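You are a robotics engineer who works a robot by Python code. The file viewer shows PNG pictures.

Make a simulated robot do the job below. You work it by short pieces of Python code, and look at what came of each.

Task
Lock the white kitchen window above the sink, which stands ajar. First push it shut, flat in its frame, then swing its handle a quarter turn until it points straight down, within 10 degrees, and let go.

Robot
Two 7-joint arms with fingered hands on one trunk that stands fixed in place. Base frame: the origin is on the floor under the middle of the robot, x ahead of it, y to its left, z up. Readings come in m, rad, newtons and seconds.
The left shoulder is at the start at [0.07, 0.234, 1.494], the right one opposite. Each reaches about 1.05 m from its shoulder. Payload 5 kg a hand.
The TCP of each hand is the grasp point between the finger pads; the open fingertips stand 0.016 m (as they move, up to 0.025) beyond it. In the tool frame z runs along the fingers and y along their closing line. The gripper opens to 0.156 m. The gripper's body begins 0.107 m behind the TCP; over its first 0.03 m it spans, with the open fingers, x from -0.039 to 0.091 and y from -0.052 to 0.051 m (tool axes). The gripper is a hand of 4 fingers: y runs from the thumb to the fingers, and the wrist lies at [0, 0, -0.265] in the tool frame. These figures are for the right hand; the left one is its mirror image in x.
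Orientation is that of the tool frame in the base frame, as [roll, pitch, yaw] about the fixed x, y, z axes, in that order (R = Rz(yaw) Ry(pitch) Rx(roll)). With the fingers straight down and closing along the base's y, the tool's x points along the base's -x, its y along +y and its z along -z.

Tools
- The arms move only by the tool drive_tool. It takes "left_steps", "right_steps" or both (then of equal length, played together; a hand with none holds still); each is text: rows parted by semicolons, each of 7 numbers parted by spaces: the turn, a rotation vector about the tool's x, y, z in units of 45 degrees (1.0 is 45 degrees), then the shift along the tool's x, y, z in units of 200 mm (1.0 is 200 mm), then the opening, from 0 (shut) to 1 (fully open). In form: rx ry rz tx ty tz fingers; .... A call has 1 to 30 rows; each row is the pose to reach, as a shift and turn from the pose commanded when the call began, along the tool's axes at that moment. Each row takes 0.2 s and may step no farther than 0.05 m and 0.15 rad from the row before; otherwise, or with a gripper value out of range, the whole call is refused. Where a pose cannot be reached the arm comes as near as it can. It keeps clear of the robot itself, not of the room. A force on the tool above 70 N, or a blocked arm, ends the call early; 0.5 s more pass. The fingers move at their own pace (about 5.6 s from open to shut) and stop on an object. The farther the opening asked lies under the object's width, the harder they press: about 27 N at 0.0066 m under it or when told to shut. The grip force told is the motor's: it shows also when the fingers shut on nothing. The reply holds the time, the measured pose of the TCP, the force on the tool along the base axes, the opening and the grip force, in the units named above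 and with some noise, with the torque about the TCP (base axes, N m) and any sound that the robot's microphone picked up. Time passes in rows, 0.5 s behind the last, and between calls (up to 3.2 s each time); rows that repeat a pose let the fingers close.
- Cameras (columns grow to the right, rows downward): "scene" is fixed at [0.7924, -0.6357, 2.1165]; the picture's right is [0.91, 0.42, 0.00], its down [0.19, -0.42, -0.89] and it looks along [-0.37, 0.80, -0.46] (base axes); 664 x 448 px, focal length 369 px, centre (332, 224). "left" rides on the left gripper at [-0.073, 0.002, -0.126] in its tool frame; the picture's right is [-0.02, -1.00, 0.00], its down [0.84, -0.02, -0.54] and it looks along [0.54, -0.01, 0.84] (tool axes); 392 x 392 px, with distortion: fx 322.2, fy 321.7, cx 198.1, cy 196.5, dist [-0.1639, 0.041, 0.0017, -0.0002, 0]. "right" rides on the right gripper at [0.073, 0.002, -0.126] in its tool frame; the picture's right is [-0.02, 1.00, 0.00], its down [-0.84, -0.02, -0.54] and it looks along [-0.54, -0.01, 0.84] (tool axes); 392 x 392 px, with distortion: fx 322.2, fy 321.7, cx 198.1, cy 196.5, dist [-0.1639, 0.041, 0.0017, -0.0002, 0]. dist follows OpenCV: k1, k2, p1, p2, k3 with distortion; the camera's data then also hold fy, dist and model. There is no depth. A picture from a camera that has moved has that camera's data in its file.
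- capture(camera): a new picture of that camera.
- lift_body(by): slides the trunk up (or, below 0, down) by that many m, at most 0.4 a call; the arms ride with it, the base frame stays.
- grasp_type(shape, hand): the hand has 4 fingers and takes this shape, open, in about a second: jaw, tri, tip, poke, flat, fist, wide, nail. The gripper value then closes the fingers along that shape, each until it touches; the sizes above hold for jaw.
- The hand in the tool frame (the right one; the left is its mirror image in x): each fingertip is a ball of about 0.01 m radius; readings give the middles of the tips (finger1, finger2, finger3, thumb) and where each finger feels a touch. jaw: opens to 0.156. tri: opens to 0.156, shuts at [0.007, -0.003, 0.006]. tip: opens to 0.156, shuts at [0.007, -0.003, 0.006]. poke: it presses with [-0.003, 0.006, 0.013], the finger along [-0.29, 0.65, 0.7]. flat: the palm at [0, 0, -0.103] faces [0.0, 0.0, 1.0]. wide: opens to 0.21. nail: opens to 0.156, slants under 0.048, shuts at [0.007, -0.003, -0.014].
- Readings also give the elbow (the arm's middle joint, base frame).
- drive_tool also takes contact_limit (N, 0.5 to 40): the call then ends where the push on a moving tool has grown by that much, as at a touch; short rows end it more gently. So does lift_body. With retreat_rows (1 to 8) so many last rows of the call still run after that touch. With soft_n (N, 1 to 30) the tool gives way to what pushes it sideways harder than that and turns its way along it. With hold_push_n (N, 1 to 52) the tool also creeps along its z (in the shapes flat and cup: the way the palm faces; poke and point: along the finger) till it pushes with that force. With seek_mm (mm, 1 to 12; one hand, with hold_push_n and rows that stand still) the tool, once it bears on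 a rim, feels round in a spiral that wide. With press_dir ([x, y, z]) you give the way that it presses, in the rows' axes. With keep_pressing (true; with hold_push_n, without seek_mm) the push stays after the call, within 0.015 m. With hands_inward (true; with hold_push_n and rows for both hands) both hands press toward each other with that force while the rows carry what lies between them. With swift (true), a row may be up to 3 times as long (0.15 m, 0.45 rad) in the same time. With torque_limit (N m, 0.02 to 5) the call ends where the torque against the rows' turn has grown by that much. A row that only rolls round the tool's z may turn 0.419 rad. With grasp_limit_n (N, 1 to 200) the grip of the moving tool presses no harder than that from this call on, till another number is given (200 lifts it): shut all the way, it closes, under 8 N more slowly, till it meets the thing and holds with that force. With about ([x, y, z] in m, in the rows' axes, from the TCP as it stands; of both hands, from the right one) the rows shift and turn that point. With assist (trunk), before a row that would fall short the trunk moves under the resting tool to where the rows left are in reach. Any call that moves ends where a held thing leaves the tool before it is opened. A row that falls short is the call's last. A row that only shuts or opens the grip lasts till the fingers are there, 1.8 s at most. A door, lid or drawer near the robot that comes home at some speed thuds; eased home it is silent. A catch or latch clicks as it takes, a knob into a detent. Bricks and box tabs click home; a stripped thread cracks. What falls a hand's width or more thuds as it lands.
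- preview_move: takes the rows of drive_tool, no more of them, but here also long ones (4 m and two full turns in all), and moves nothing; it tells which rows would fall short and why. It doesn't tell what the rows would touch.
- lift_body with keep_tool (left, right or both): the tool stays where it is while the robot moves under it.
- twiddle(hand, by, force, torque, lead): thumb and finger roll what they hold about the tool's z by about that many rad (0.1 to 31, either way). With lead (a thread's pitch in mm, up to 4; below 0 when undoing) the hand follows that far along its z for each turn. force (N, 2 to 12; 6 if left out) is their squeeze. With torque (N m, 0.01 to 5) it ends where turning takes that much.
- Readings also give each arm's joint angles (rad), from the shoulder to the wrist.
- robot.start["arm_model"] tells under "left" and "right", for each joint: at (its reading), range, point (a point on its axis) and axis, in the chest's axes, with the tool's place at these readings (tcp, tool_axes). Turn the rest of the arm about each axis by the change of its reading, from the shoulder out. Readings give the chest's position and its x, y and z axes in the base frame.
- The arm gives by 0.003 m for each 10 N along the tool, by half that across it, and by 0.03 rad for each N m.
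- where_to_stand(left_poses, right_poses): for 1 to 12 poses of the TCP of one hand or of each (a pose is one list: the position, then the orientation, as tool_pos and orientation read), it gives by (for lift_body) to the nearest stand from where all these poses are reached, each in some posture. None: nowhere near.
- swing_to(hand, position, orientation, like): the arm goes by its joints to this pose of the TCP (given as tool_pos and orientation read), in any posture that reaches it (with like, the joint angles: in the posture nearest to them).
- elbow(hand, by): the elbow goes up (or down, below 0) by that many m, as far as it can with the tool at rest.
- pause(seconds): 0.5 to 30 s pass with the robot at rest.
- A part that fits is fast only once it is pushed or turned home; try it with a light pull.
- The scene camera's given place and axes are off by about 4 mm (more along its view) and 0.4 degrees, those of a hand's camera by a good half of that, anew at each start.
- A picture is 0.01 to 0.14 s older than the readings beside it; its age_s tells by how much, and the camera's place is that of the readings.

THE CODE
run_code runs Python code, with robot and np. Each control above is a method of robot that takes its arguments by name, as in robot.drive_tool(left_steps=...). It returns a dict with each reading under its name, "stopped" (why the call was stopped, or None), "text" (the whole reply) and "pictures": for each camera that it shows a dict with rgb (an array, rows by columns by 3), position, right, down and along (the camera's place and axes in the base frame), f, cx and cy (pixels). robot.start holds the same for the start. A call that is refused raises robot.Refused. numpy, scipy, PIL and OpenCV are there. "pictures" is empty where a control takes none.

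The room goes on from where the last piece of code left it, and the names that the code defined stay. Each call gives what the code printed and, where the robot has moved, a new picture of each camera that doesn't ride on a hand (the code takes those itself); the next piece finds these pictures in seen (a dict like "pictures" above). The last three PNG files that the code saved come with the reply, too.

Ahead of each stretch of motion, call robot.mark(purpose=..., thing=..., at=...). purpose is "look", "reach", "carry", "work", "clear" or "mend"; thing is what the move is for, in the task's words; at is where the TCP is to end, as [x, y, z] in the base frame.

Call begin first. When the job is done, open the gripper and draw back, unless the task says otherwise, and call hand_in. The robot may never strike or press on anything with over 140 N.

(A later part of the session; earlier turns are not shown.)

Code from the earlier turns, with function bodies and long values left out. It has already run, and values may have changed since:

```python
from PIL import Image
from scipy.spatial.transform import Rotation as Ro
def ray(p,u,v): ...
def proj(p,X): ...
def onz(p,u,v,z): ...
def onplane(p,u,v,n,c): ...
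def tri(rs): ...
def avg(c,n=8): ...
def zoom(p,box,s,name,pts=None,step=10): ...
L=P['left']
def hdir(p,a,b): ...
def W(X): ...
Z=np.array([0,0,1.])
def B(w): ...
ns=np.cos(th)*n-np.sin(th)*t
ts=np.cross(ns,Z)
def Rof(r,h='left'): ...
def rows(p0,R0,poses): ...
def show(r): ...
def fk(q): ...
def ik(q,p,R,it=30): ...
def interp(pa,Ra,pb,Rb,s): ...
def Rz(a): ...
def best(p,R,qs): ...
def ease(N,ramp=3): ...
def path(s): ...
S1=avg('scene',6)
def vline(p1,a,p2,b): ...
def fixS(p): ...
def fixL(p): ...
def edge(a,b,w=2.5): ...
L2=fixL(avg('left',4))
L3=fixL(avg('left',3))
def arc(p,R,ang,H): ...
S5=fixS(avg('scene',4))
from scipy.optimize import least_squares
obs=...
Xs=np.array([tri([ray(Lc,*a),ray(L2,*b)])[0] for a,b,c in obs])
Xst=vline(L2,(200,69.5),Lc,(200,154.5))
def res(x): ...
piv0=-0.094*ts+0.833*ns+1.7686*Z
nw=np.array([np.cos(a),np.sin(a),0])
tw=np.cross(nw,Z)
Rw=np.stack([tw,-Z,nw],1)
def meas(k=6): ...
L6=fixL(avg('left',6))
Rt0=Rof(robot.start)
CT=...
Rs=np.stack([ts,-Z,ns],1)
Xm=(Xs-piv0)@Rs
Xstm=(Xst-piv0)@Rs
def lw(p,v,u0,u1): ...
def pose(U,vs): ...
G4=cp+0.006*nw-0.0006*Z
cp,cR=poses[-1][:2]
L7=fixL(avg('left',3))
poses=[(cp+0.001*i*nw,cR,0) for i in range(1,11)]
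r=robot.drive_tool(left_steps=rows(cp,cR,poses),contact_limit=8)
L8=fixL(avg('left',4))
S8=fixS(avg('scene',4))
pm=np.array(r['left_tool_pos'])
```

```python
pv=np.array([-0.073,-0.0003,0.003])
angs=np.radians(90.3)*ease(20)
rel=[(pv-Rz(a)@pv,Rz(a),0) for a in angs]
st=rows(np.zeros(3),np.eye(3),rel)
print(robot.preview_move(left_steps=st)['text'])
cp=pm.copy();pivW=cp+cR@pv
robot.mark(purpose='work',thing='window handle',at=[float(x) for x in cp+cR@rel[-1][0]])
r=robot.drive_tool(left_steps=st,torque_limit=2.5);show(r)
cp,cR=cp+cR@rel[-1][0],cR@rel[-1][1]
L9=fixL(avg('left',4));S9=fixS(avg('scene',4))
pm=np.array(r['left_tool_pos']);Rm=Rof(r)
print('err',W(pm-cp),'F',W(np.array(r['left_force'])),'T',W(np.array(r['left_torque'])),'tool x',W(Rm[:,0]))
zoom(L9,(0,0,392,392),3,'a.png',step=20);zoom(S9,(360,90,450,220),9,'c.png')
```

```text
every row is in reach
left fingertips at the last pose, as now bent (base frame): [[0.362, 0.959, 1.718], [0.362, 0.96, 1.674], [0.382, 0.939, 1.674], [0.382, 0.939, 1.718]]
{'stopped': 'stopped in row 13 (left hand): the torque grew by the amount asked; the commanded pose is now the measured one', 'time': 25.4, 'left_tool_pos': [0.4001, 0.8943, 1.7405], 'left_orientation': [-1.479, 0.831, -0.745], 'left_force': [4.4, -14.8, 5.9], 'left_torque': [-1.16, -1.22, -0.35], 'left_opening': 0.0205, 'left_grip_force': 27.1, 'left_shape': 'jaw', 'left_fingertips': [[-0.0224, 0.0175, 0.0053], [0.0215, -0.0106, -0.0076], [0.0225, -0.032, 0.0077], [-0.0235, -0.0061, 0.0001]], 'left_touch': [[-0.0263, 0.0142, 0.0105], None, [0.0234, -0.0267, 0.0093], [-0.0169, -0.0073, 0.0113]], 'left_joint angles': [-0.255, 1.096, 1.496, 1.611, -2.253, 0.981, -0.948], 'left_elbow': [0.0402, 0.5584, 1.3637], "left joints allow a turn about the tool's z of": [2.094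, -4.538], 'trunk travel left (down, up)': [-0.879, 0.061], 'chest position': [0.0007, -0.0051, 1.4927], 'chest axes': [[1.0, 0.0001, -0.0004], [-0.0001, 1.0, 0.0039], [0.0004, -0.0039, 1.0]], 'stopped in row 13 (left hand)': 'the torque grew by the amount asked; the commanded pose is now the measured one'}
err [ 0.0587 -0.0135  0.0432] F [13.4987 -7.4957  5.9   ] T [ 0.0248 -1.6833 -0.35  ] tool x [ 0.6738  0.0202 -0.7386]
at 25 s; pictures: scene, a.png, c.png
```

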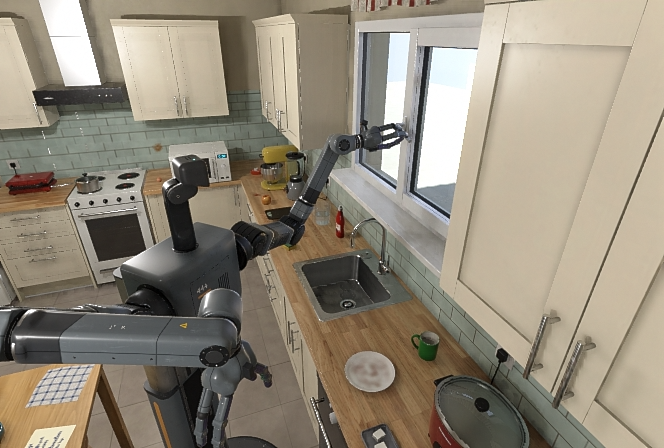

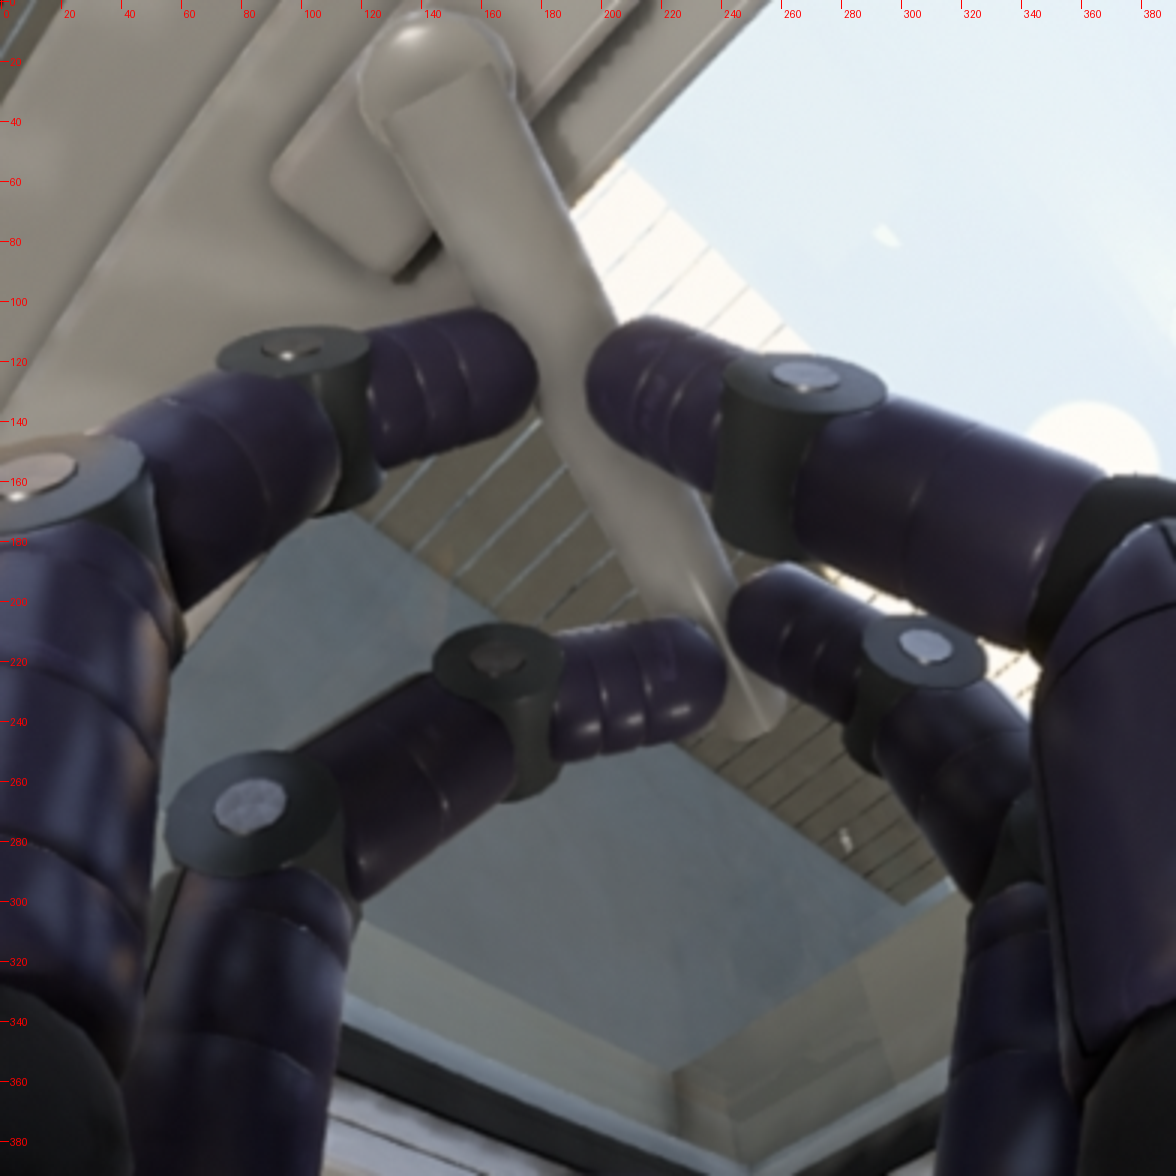

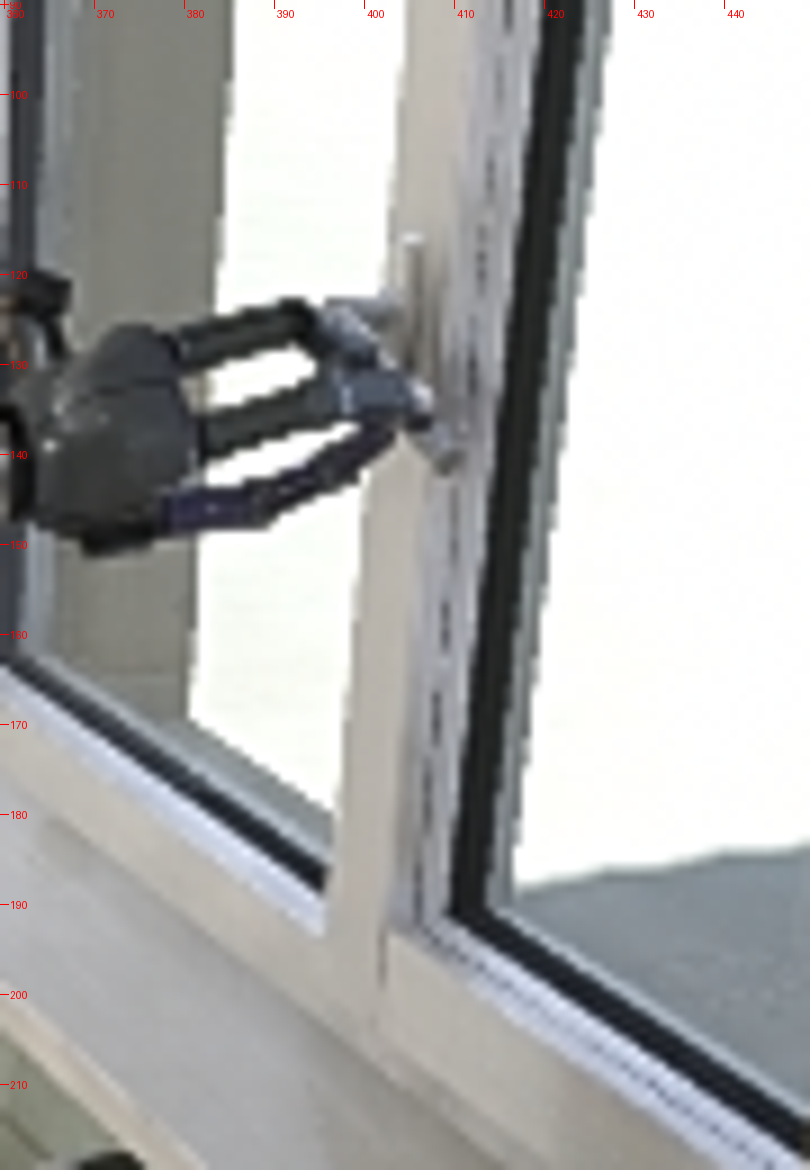

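```python
def vedge(p,a,b,w=2):
    g=p['rgb'].astype(float).mean(2);out=[]
    for v in range(a[1],b[1]):
        u0=a[0]+(b[0]-a[0])*(v-a[1])/(b[1]-a[1]);us=np.arange(int(round(u0-w)),int(round(u0+w))+1)
        d=np.abs(np.diff(g[v,us]))**2;out.append((d*(us[:-1]+.5)).sum()/d.sum()-u0)
    return round(np.mean(out),3)
for nm,p in [('S5',S5),('S8',S8),('S9',S9)]:
    print(nm,'gasket',vedge(p,(424,50),(418,103)),vedge(p,(413.5,150),(409.8,187)),'outer',vedge(p,(409.5,36),(404,105)),'fixed',vedge(p,(362.5,40),(360,110)),'mullion',vedge(p,(431.5,50),(426,100)))
print('px per mm',(proj(S9,pivW+0.001*nw)-proj(S9,pivW)))
a_=onplane(L9,146,29,nw,pivW@nw-0.0085);b_=onplane(L9,247,237,nw,pivW@nw)
print(W(pivW),W(a_),W(b_),np.degrees(np.arctan2(a_[2]-b_[2],(b_-a_)@tw)),np.linalg.norm(b_-a_))
print('tool z',W(Rm[:,2]),'tcp',W(pm))
for f in r['left_touch']:
    if f: print('touch',W(pm+Rm@np.array(f)-pivW))
zoom(L9,(0,0,260,200),5,'a.png',step=20)
Image.fromarray(np.hstack([p['rgb'][10:250,385:490] for p in (S5,S8,S9)])).resize((315*5,240*5),Image.BICUBIC).save('b.png')
zoom(S1,(395,105,425,140),24,'c.png',step=5)
```

```text
S5 gasket 0.538 0.171 outer 0.11 fixed 0.206 mullion 0.424
S8 gasket 0.641 0.253 outer 0.103 fixed 0.205 mullion 0.421
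S9 gasket 0.058 -0.265 outer -0.323 fixed 0.205 mullion 0.424
px per mm [[ 0.2056 -0.0171]]
[-0.3978  0.9353  1.7703] [-0.3964  0.9268  1.7728] [-0.2848  0.9338  1.7262] 22.66420954171304 0.12112997255615564
tool z [0.0379 0.9974 0.0618] tcp [-0.3398  0.9189  1.7405]
touch [ 0.0302 -0.0055 -0.0193]
touch [ 0.0938 -0.0086 -0.0286]
touch [ 0.0524 -0.006  -0.0117]
at 25 s; pictures: a.png, b.png, c.png
```

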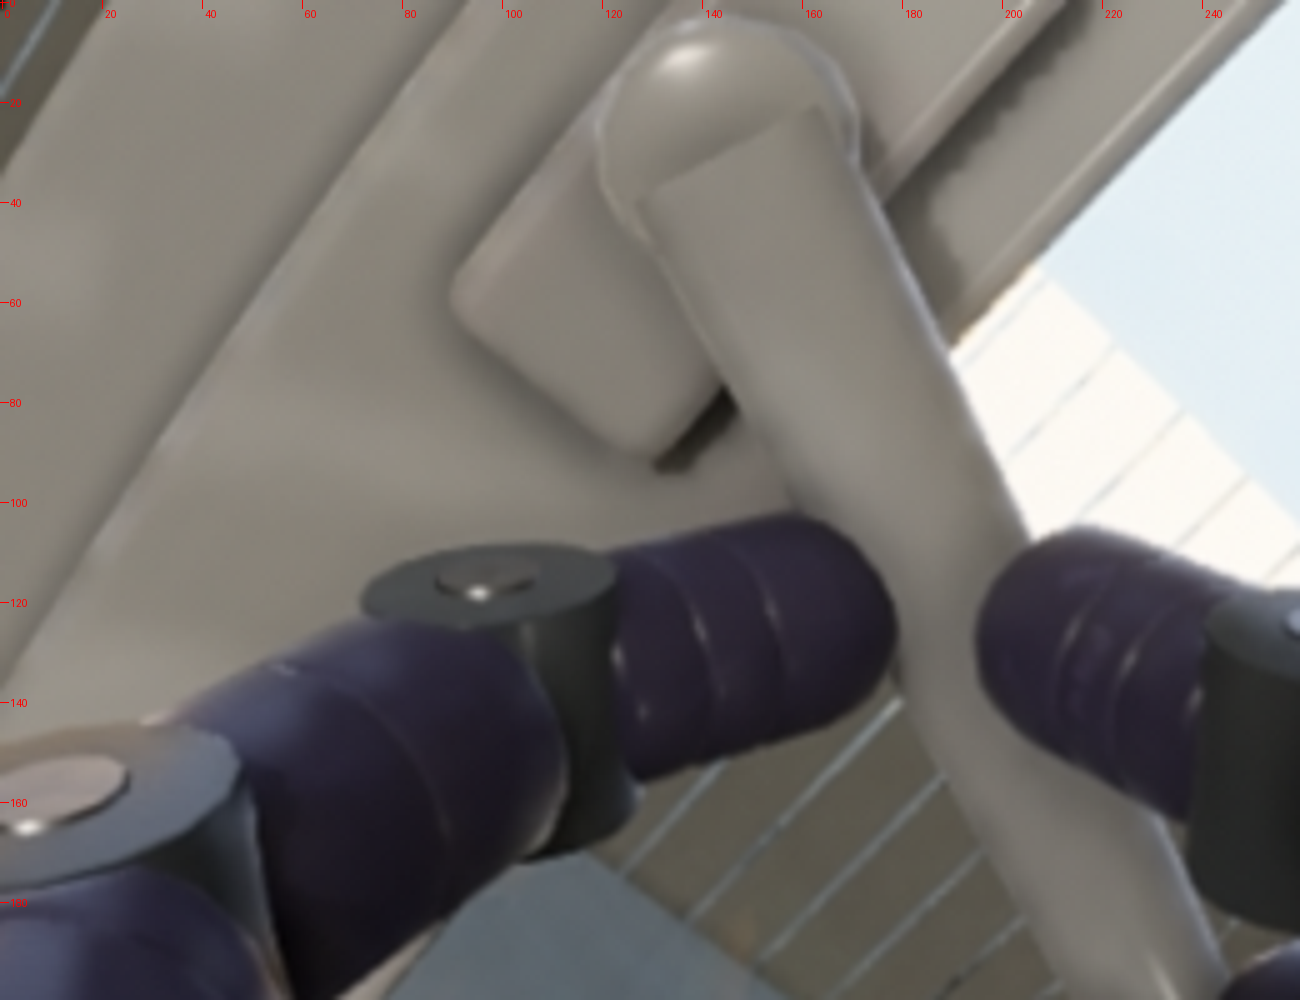

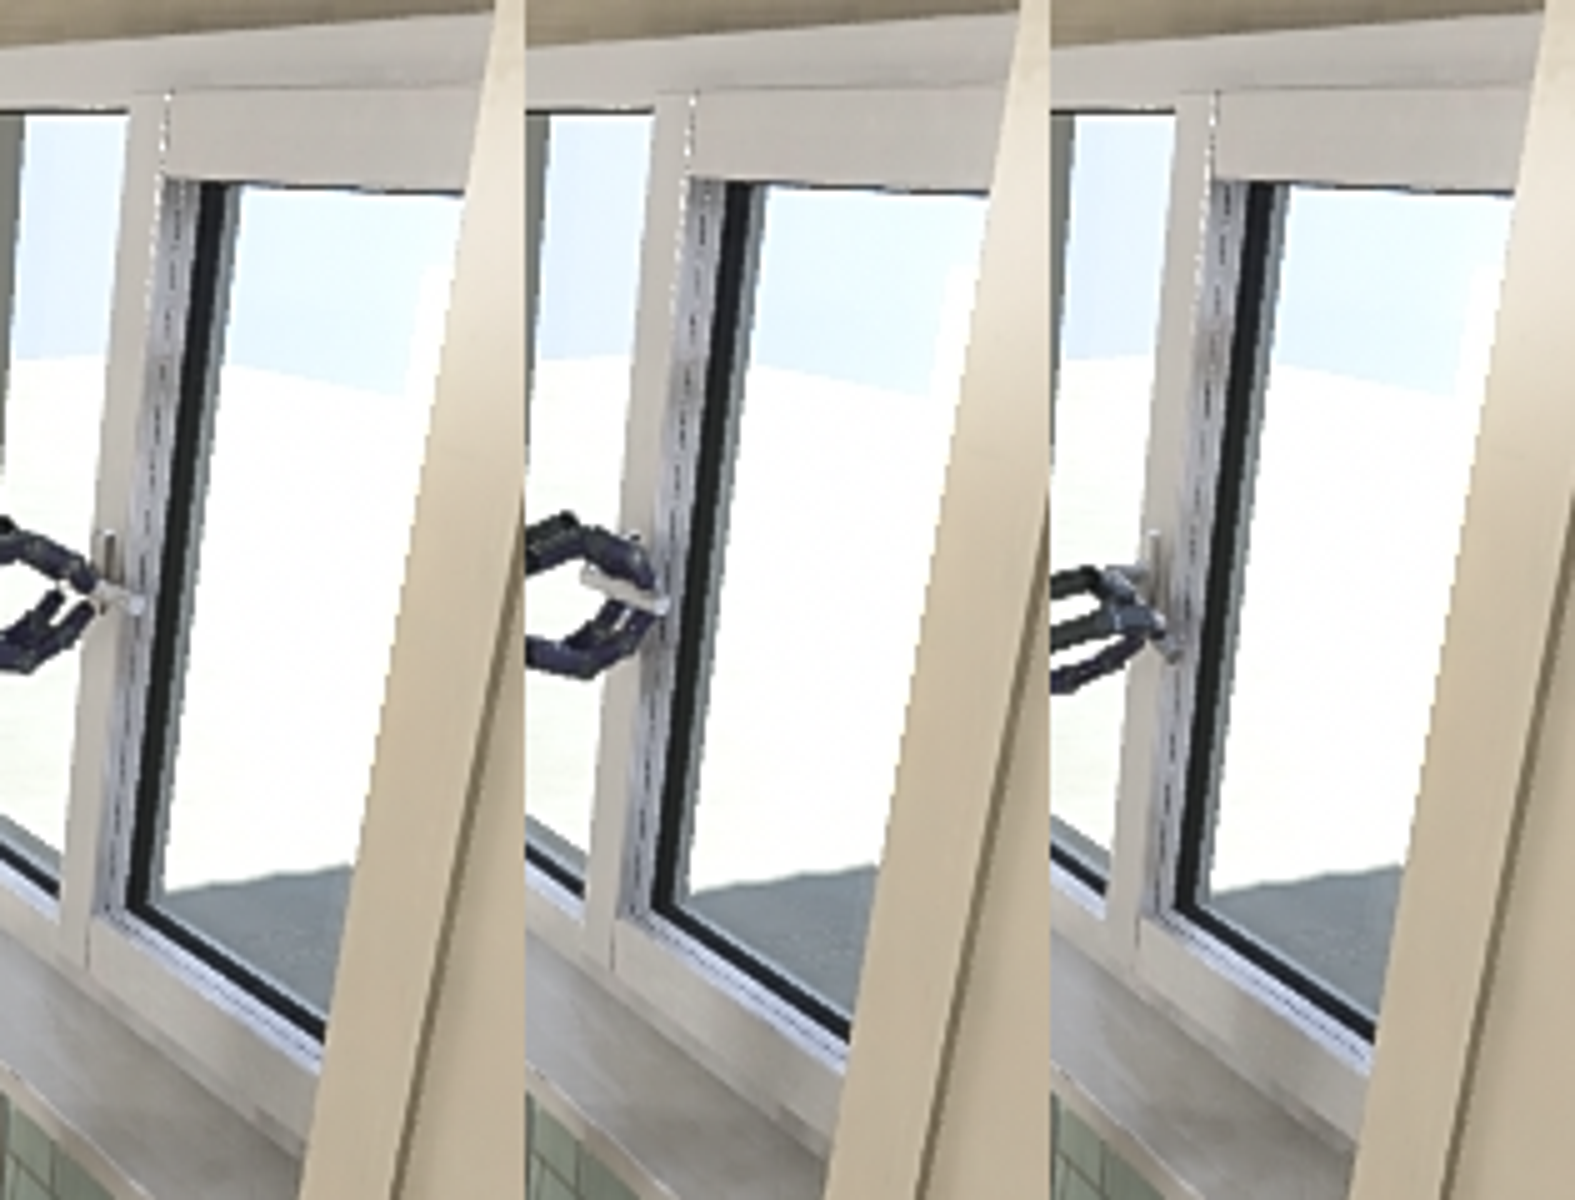

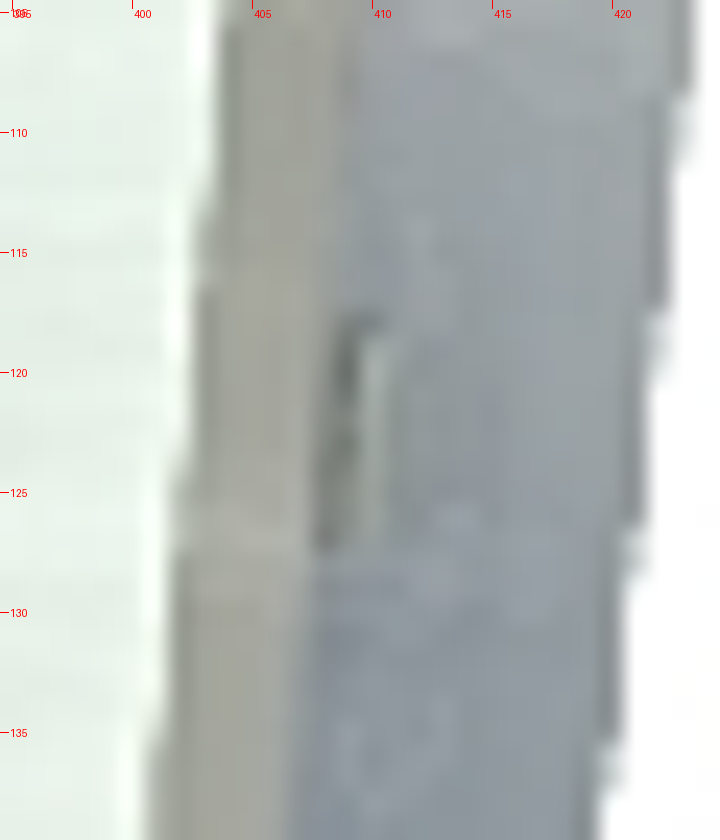

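```python
def hp(ang,rad,dn):
    R=Rw@Rz(np.radians(ang));return pivW+rad*R[:,0]+dn*nw,R
pivW=pivW+0.0005*Z
cp,cR=pm.copy(),Rm.copy()
pt,Rt=hp(22.0,0.077,-0.0025-0.0075)
d=pt-cp;print(W(d));poses=[]
E=ease(10)
for i,s in enumerate(E):
    sn=max(0,(s-0.45)/0.55)
    poses.append((cp+(d-(d@nw)*nw)*s+(d@nw)*nw*sn,interp(cp,cR,pt,Rt,s)[1],min(0.25,0.17+0.02*i)))
robot.mark(purpose='mend',thing='window handle',at=[float(x) for x in pt])
r=robot.drive_tool(left_steps=rows(cp,cR,poses));show(r);cp,cR=poses[-1][:2]
def sash(p): return round((np.mean([vedge(p,(424,50),(418,103))-0.538,vedge(p,(413.5,150),(409.8,187))-0.171]))/0.2056,2)
def look(save=True):
    global pm,Rm,Lx,Sx
    Lx=fixL(avg('left',6));Sx=fixS(avg('scene',6))
    Rm=Rof(r);pm=Lx['position']-Rm@np.array([-0.073,0.002,-0.126])
    F=np.array(r.get('left_mean force',r['left_force']));Tq=np.array(r['left_torque'])+np.cross(pm-pivW,F)
    print('tcp-piv',Rw.T@(pm-pivW),'F tool',Rm.T@F,'T pivot',round(Tq@nw,2),'rot',np.degrees(Ro.from_matrix(Rw.T@Rm).as_rotvec()),'sash mm',sash(Sx))
    if save: zoom(Lx,(0,0,392,392),3,'a.png',step=20);zoom(Sx,(360,90,450,220),8,'c.png')
look()
```

```text
[0.0133 0.0055 0.0015]
{'stopped': None, 'time': 28.5, 'left_tool_pos': [0.4135, 0.9032, 1.7316], 'left_orientation': [-1.588, 0.438, -0.782], 'left_force': [1.3, 0.1, 2.1], 'left_torque': [-0.04, -0.05, 0.01], 'left_opening': 0.04, 'left_grip_force': 0.1, 'left_shape': 'jaw', 'left_fingertips': [[-0.0221, 0.029, 0.0071], [0.0225, 0.0296, 0.0056], [0.0225, -0.029, 0.0064], [-0.0219, -0.0303, 0.0062]], 'left_touch': [None, None, [0.0229, -0.0229, 0.0032], None], 'left_joint angles': [-0.187, 1.141, 1.431, 1.595, -2.347, 1.072, -0.499], 'left_elbow': [0.0503, 0.5661, 1.3783], "left joints allow a turn about the tool's z of": [2.618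, -4.014], 'trunk travel left (down, up)': [-0.879, 0.061], 'chest position': [0.0, 0.0002, 1.493], 'chest axes': [[1.0, 0.0, 0.0], [0.0, 1.0, 0.0001], [0.0, -0.0001, 1.0]]}
tcp-piv [0.0613 0.0385 0.0007] F tool [-0.1192 -2.2797  0.948 ] T pivot -0.22 rot [-1.0563 -0.6042 25.0915] sash mm -2.2
at 29 s; pictures: scene, a.png, c.png
```

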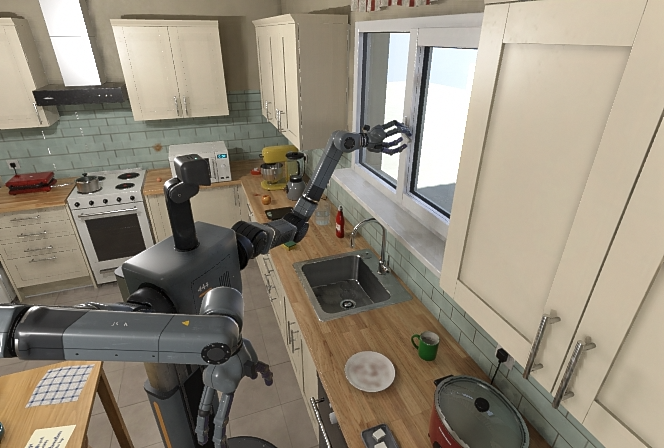

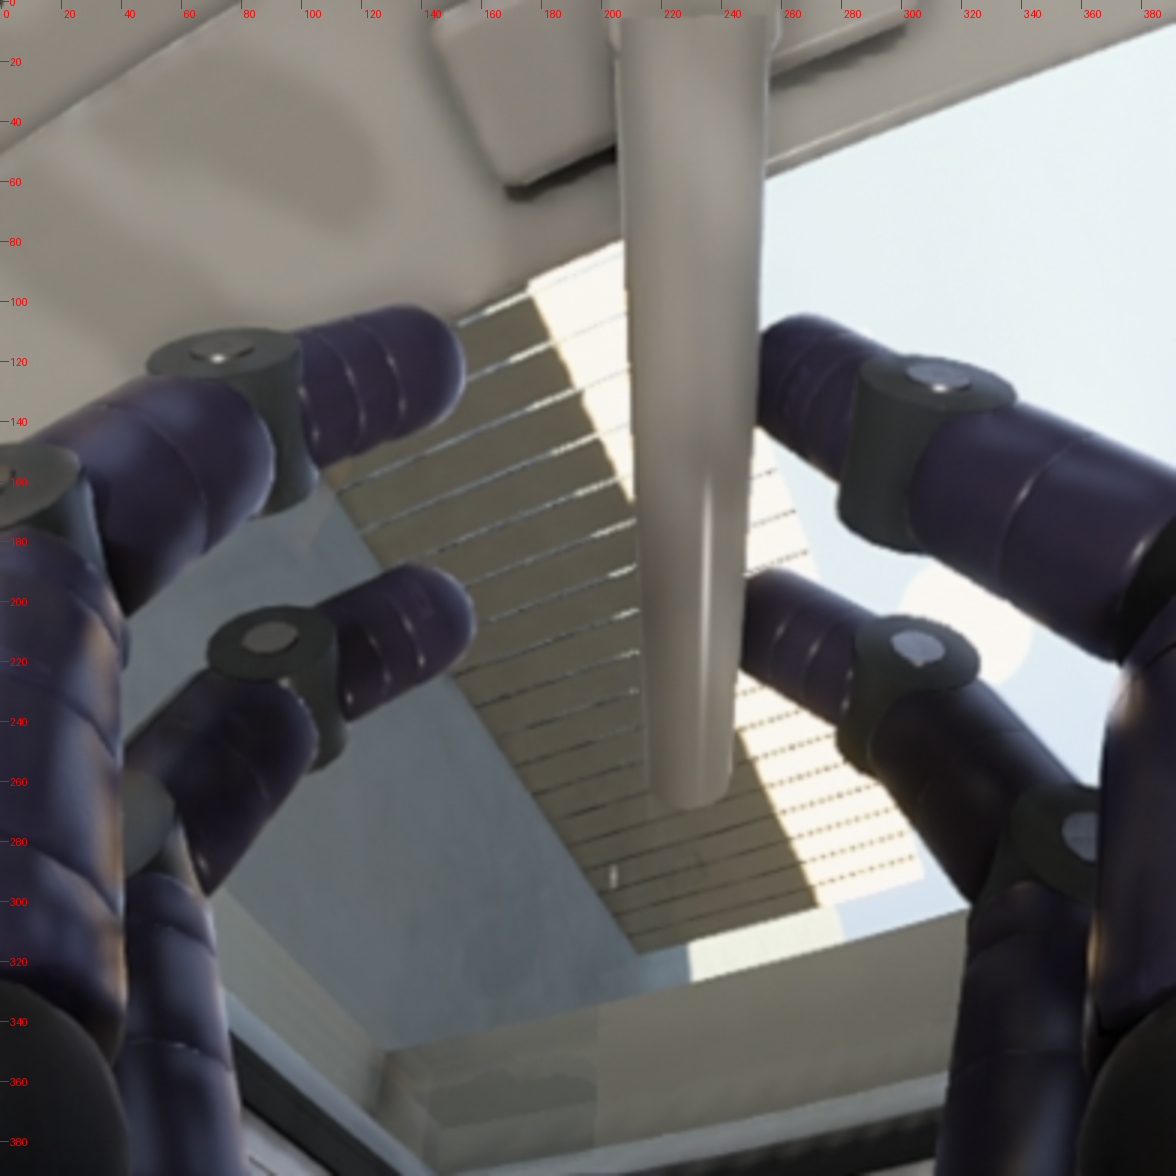

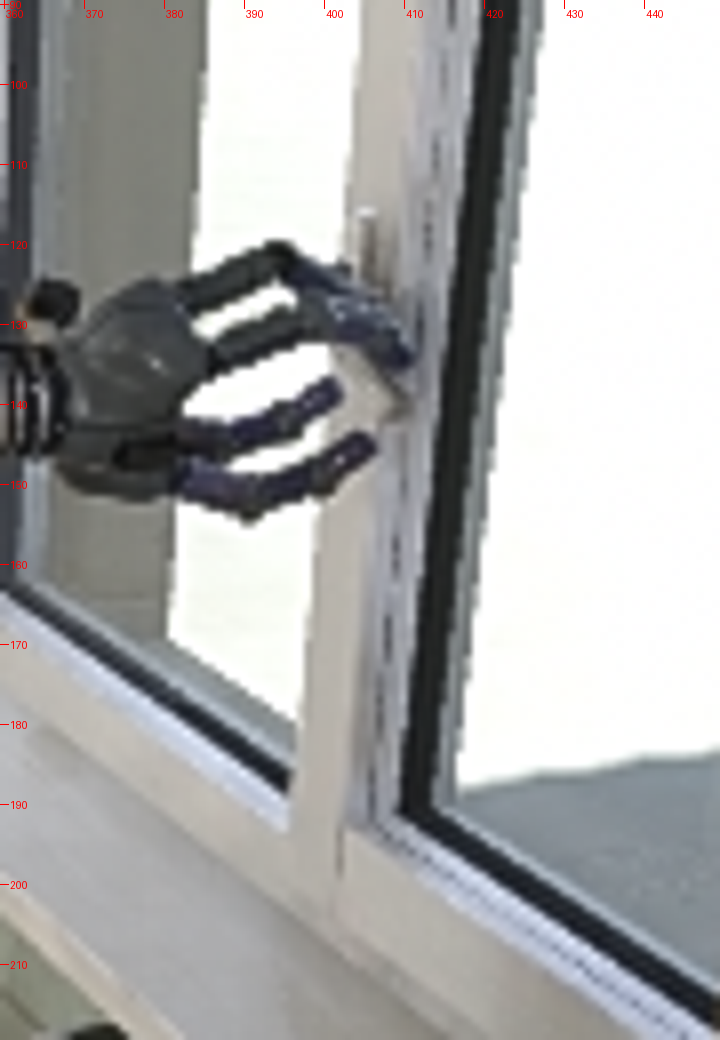

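```python
cp,cR=pm+Rm@np.array([0,0.0015,-0.0007]),Rm@Rz(np.radians(0.1))
pt,Rt=hp(21.0,0.077,-0.0022-0.005)
poses=[(*interp(cp,cR,pt,Rt,s),0.25-0.07*s) for s in ease(6,2)]+[(pt,Rt,0.16),(pt,Rt,0),(pt,Rt,0)]
robot.mark(purpose='mend',thing='window handle',at=[float(x) for x in pt])
r=robot.drive_tool(left_steps=rows(cp,cR,poses));show(r);cp,cR=poses[-1][:2]
look()
```

```text
{'stopped': 'stopped in row 7 (left hand): the held thing left the tool; the commanded pose is now the measured one', 'time': 30.8, 'left_tool_pos': [0.4147, 0.8911, 1.7434], 'left_orientation': [-1.572, 0.365, -0.782], 'left_force': [-0.9, -0.2, 0.5], 'left_mean force': [-0.86, 0.02, -1.36], 'left_torque': [-0.01, 0.03, -0.01], 'left_opening': 0.0237, 'left_grip_force': 0.0, 'left_shape': 'jaw', 'left_fingertips': [[-0.0214, 0.0197, 0.0055], [0.0215, 0.0202, 0.006], [0.0222, -0.0199, 0.0058], [-0.022, -0.0209, 0.0061]], 'left_joint angles': [-0.169, 1.147, 1.421, 1.621, -2.351, 1.084, -0.414], 'left_elbow': [0.0552, 0.5661, 1.3774], "left joints allow a turn about the tool's z of": [2.793, -3.84], 'trunk travel left (down, up)': [-0.879, 0.061], 'chest position': [-0.0008, -0.0007, 1.4936], 'chest axes': [[1.0, -0.0001, 0.0002], [0.0001, 1.0, -0.0003], [-0.0002, 0.0003, 1.0]], 'stopped in row 7 (left hand)': 'the held thing left the tool; the commanded pose is now the measured one'}
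tcp-piv [ 0.0708  0.0279 -0.0075] F tool [-0.0977  1.494  -0.5901] T pivot 0.13 rot [-0.1402 -0.4029 20.9126] sash mm -2.2
at 31 s; pictures: scene, a.png, c.png
```

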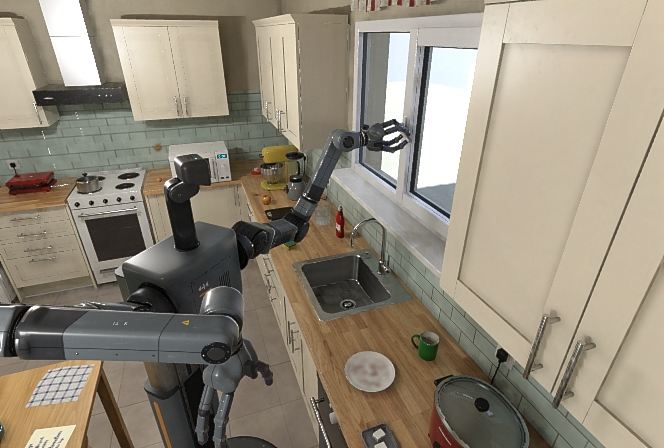

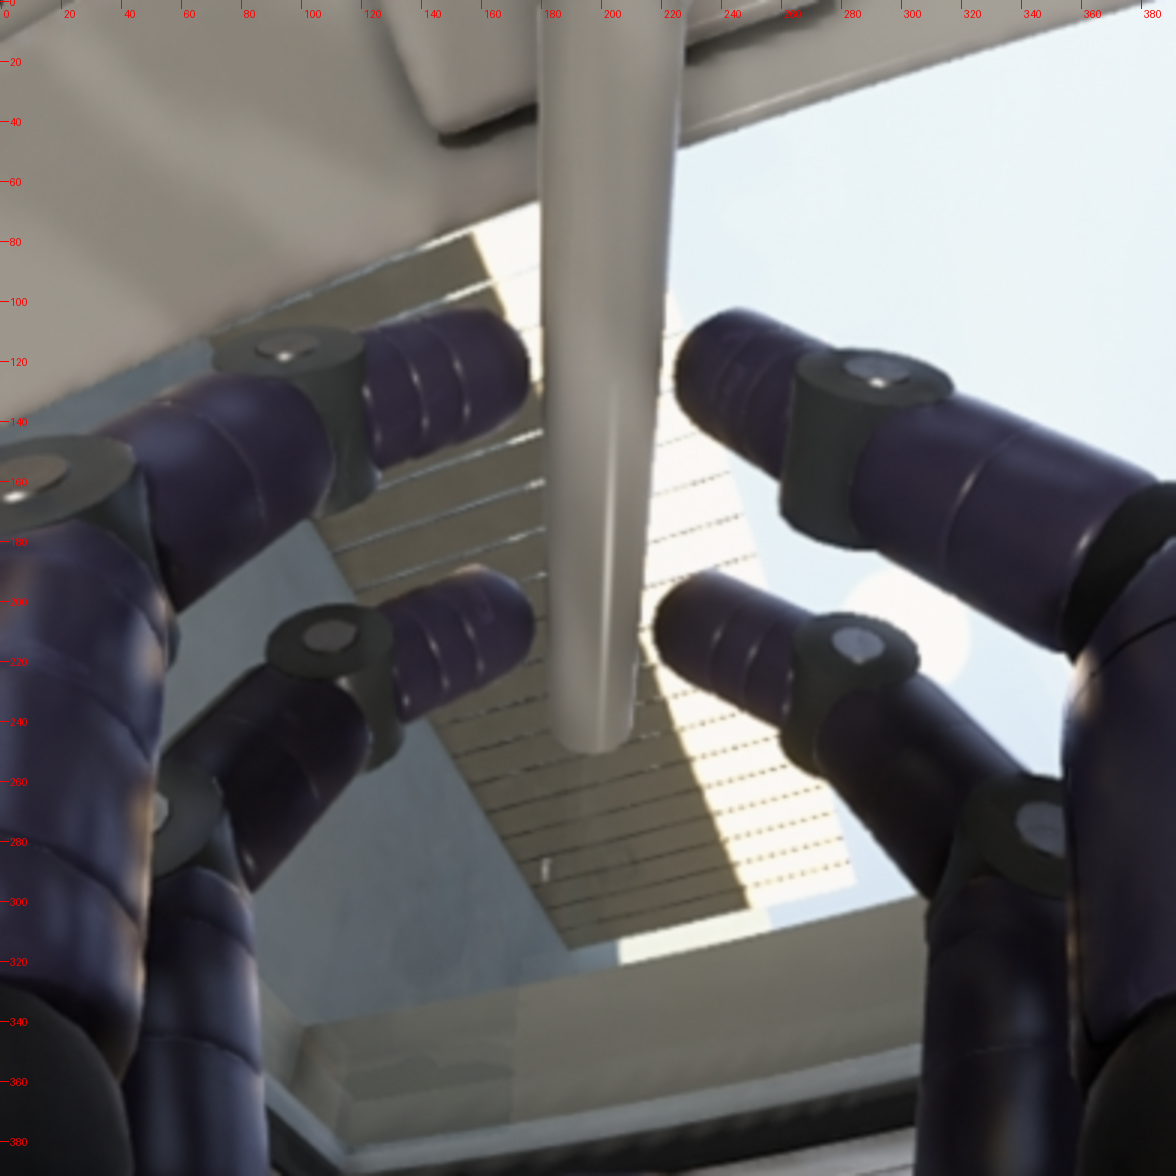

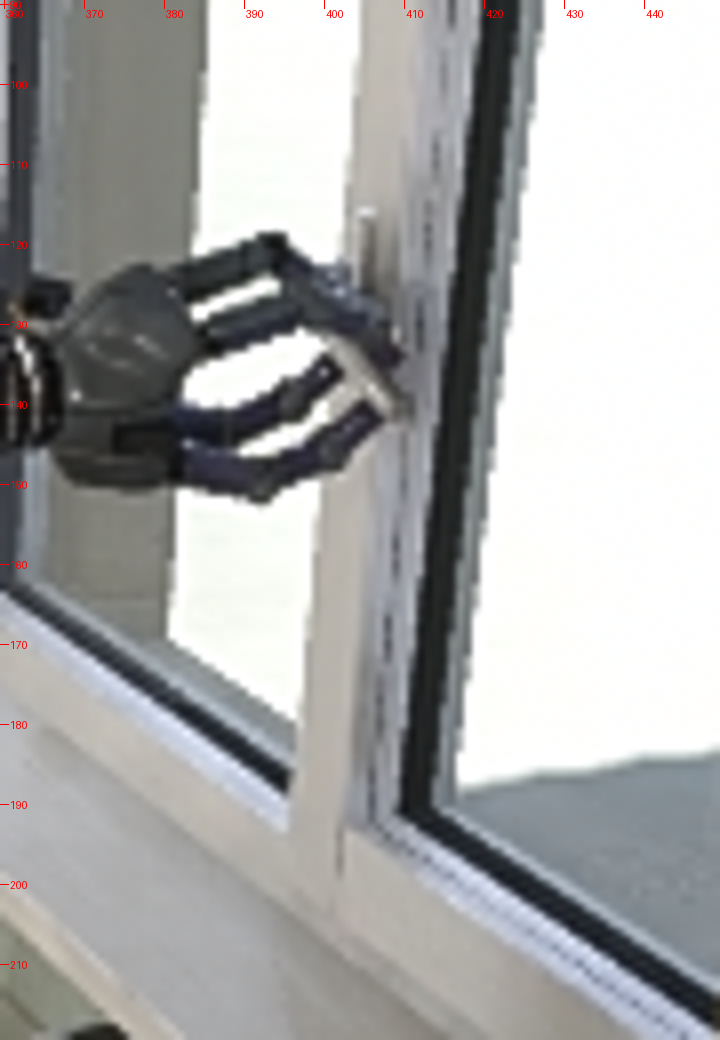

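```python
r=robot.drive_tool(left_steps='0 0 0 0 0 0 0; 0 0 0 0 0 0 0');show(r)
if r['stopped'] is None and r['left_grip_force']>20:
    pv=np.array([-0.076,-0.0005,0.005])
    rel=[(pv-Rz(a)@pv,Rz(a),0) for a in np.radians([-1,-2.5,-4,-5,-5,-5,-5,-5])]
    robot.mark(purpose='work',thing='window',at=[float(x) for x in hp(16,0.076,-0.004)[0]])
    r=robot.drive_tool(left_steps=rows(np.zeros(3),np.eye(3),rel),hold_push_n=18,keep_pressing=True);show(r)
look()
```

```text
{'stopped': None, 'time': 32.3, 'left_tool_pos': [0.4179, 0.8913, 1.7424], 'left_orientation': [-1.573, 0.368, -0.784], 'left_force': [1.8, 1.3, 2.4], 'left_mean force': [0.76, 0.84, 0.76], 'left_torque': [0.0, 0.02, 0.0], 'left_opening': 0.0131, 'left_grip_force': 27.3, 'left_shape': 'jaw', 'left_fingertips': [[-0.022, 0.0147, 0.0059], [0.0219, 0.0147, 0.0053], [0.022, -0.0144, 0.0049], [-0.0213, -0.0143, 0.0062]], 'left_touch': [[-0.022, 0.0095, 0.0048], [0.0218, 0.0092, 0.0053], [0.0217, -0.008, 0.0049], [-0.0224, -0.0084, 0.005]], 'left_joint angles': [-0.169, 1.148, 1.419, 1.618, -2.351, 1.082, -0.414], 'left_elbow': [0.0551, 0.5664, 1.3802], "left joints allow a turn about the tool's z of": [2.793, -3.84], 'trunk travel left (down, up)': [-0.879, 0.061], 'chest position': [0.0008, 0.0001, 1.4941], 'chest axes': [[1.0, -0.0001, -0.0004], [0.0001, 1.0, -0.0003], [0.0004, 0.0003, 1.0]]}
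{'stopped': None, 'time': 34.1, 'left_tool_pos': [0.4199, 0.893, 1.7454], 'left_orientation': [-1.586, 0.292, -0.786], 'left_force': [-12.2, -10.9, -13.6], 'left_mean force': [-12.52, -12.24, -14.43], 'left_still pressing with': 18, 'left_torque': [0.21, 0.47, 0.04], 'left_opening': 0.0138, 'left_grip_force': 26.8, 'left_shape': 'jaw', 'left_fingertips': [[-0.022, 0.0147, 0.0059], [0.0223, 0.0181, 0.0068], [0.0216, -0.01, 0.0045], [-0.0221, -0.0141, 0.0049]], 'left_touch': [[-0.0217, 0.0089, 0.005], [0.0237, 0.0128, 0.0052], [0.0217, -0.0044, 0.0039], [-0.0222, -0.0065, 0.0033]], 'left_joint angles': [-0.154, 1.171, 1.396, 1.592, -2.358, 1.089, -0.335], 'left_elbow': [0.0606, 0.5695, 1.3885], "left joints allow a turn about the tool's z of": [2.793, -3.84], 'trunk travel left (down, up)': [-0.879, 0.061], 'chest position': [-0.0021, -0.0022, 1.4939], 'chest axes': [[1.0, 0.0002, 0.002], [-0.0002, 1.0, 0.0007], [-0.002, -0.0007, 1.0]]}
tcp-piv [ 0.0725  0.0248 -0.0006] F tool [  3.9744  14.1377 -17.2951] T pivot 1.53 rot [-0.8891 -0.2915 16.7288] sash mm 0.44
at 34 s; pictures: scene, a.png, c.png
```

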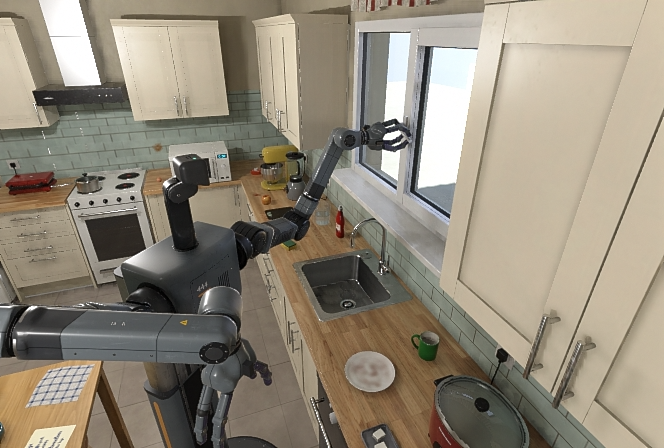

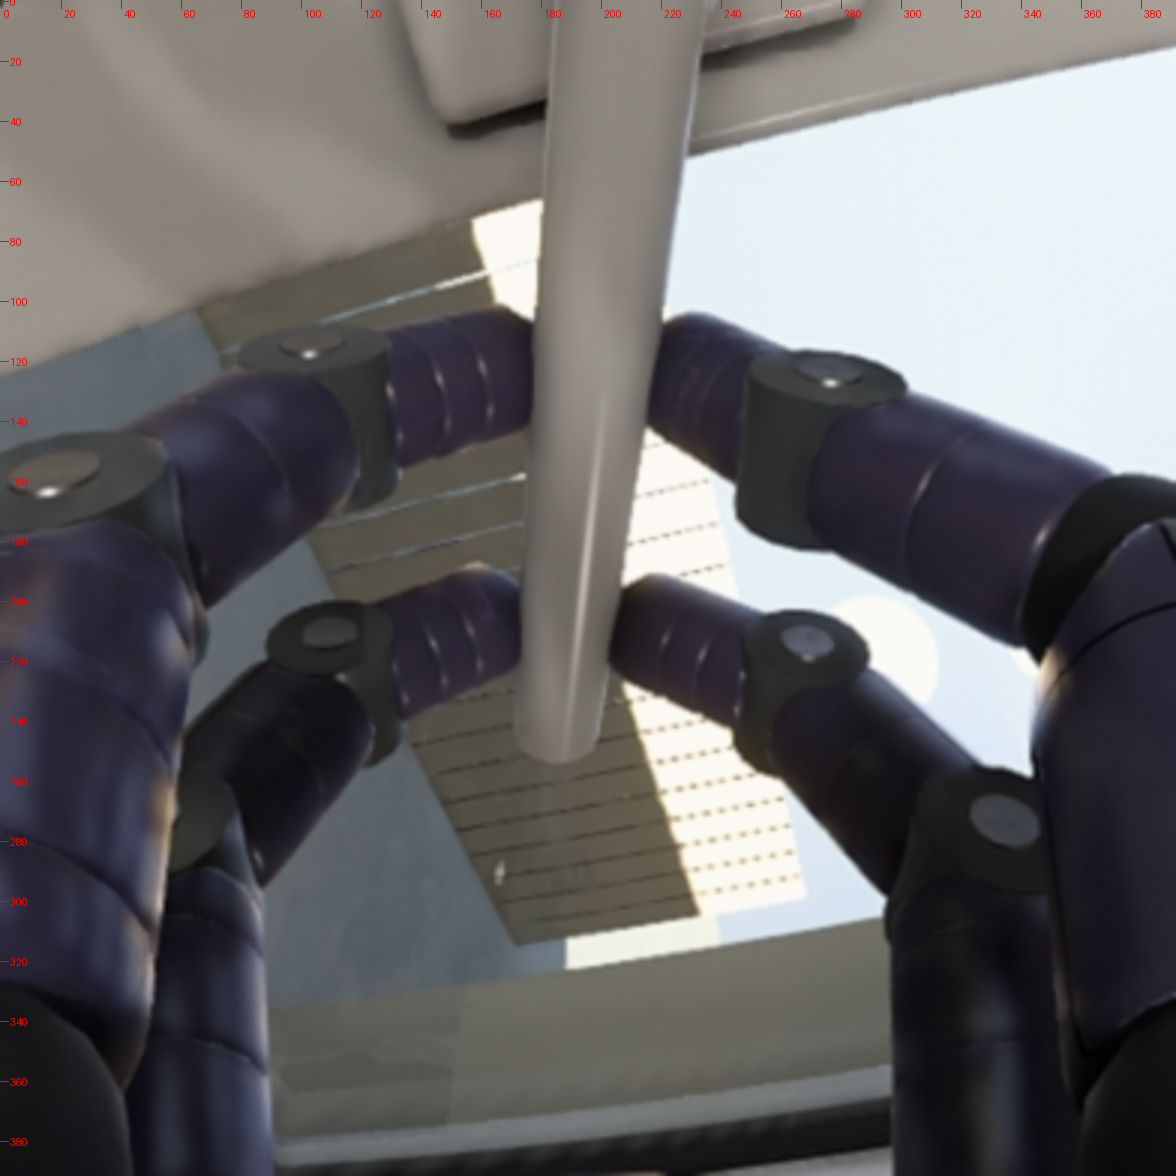

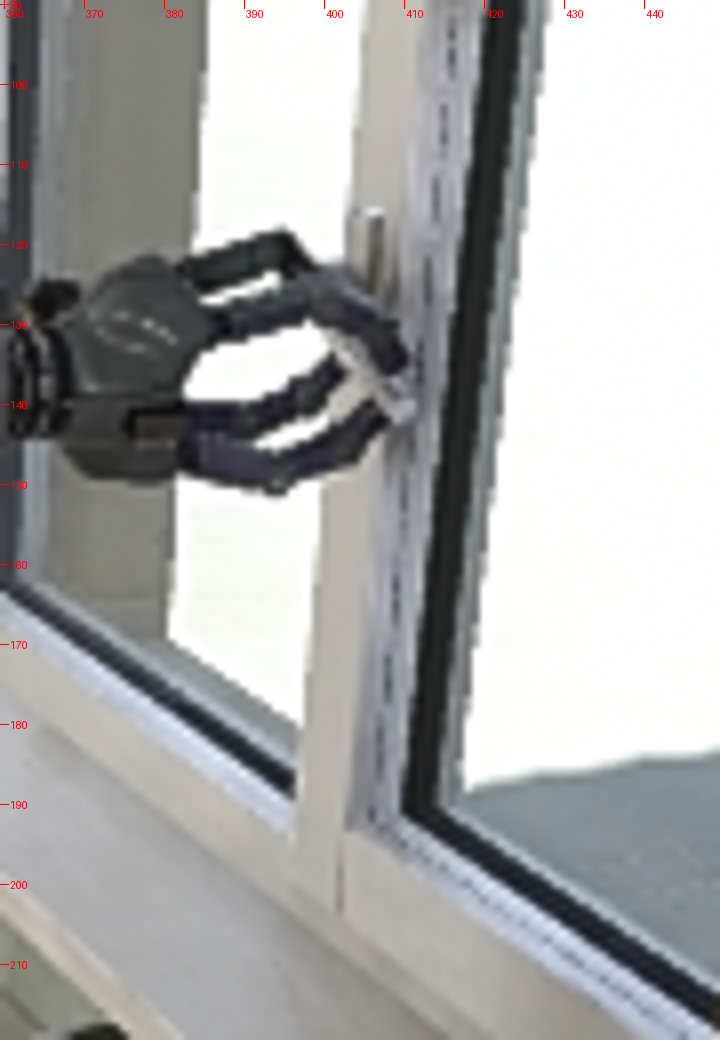

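```python
def lever_angle():
    # from the touch points, else fingertips
    f=np.array(r['left_fingertips']);a_=(f[0]+f[3])/2;b_=(f[1]+f[2])/2
    q=Rw.T@(pm+Rm@b_-pivW);return round(np.degrees(np.arctan2(q[1],q[0])),1)
print(lever_angle())
pv=np.array([-0.076,-0.0005,0.005]);rel=[]
N=16
for i,s in enumerate(ease(N,2)):
    R_=Rz(np.radians(26*s));lead=0.010*min(1,(i+1)/7)
    rel.append((pv-R_@pv+R_@np.array([0,lead,0]),R_,0))
robot.mark(purpose='work',thing='window handle',at=[float(x) for x in hp(90,0.076,-0.002)[0]])
r=robot.drive_tool(left_steps=rows(np.zeros(3),np.eye(3),rel),hold_push_n=13,keep_pressing=True,torque_limit=1.8);show(r)
look();print(lever_angle())
```

```text
20.8
{'stopped': None, 'time': 38.4, 'left_tool_pos': [0.4262, 0.9143, 1.7204], 'left_orientation': [-1.571, 0.737, -0.779], 'left_force': [16.9, 2.0, 19.7], 'left_still pressing with': 13, 'left_torque': [-0.37, 0.22, 0.36], 'left_opening': 0.011, 'left_grip_force': 26.9, 'left_shape': 'jaw', 'left_fingertips': [[-0.0214, 0.0, -0.0011], [0.0222, -0.0027, -0.0015], [0.0218, -0.0148, 0.0059], [-0.0231, -0.0117, 0.0046]], 'left_touch': [None, None, [0.0231, -0.0143, -0.0019], [-0.0195, -0.0173, -0.0183]], 'left_joint angles': [-0.23, 1.134, 1.431, 1.559, -2.321, 0.995, -0.805], 'left_elbow': [0.0481, 0.5651, 1.376], "left joints allow a turn about the tool's z of": [2.269, -4.363], 'trunk travel left (down, up)': [-0.879, 0.061], 'chest position': [0.0041, -0.0021, 1.4925], 'chest axes': [[1.0, -0.0006, -0.003], [0.0006, 1.0, 0.0013], [0.003, -0.0013, 1.0]]}
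tcp-piv [0.0626 0.05   0.0194] F tool [ -5.3749 -21.7285  13.2922] T pivot -1.86 rot [-0.2199 -0.545  42.2266] sash mm -0.98
34.5
at 38 s; pictures: scene, a.png, c.png
```

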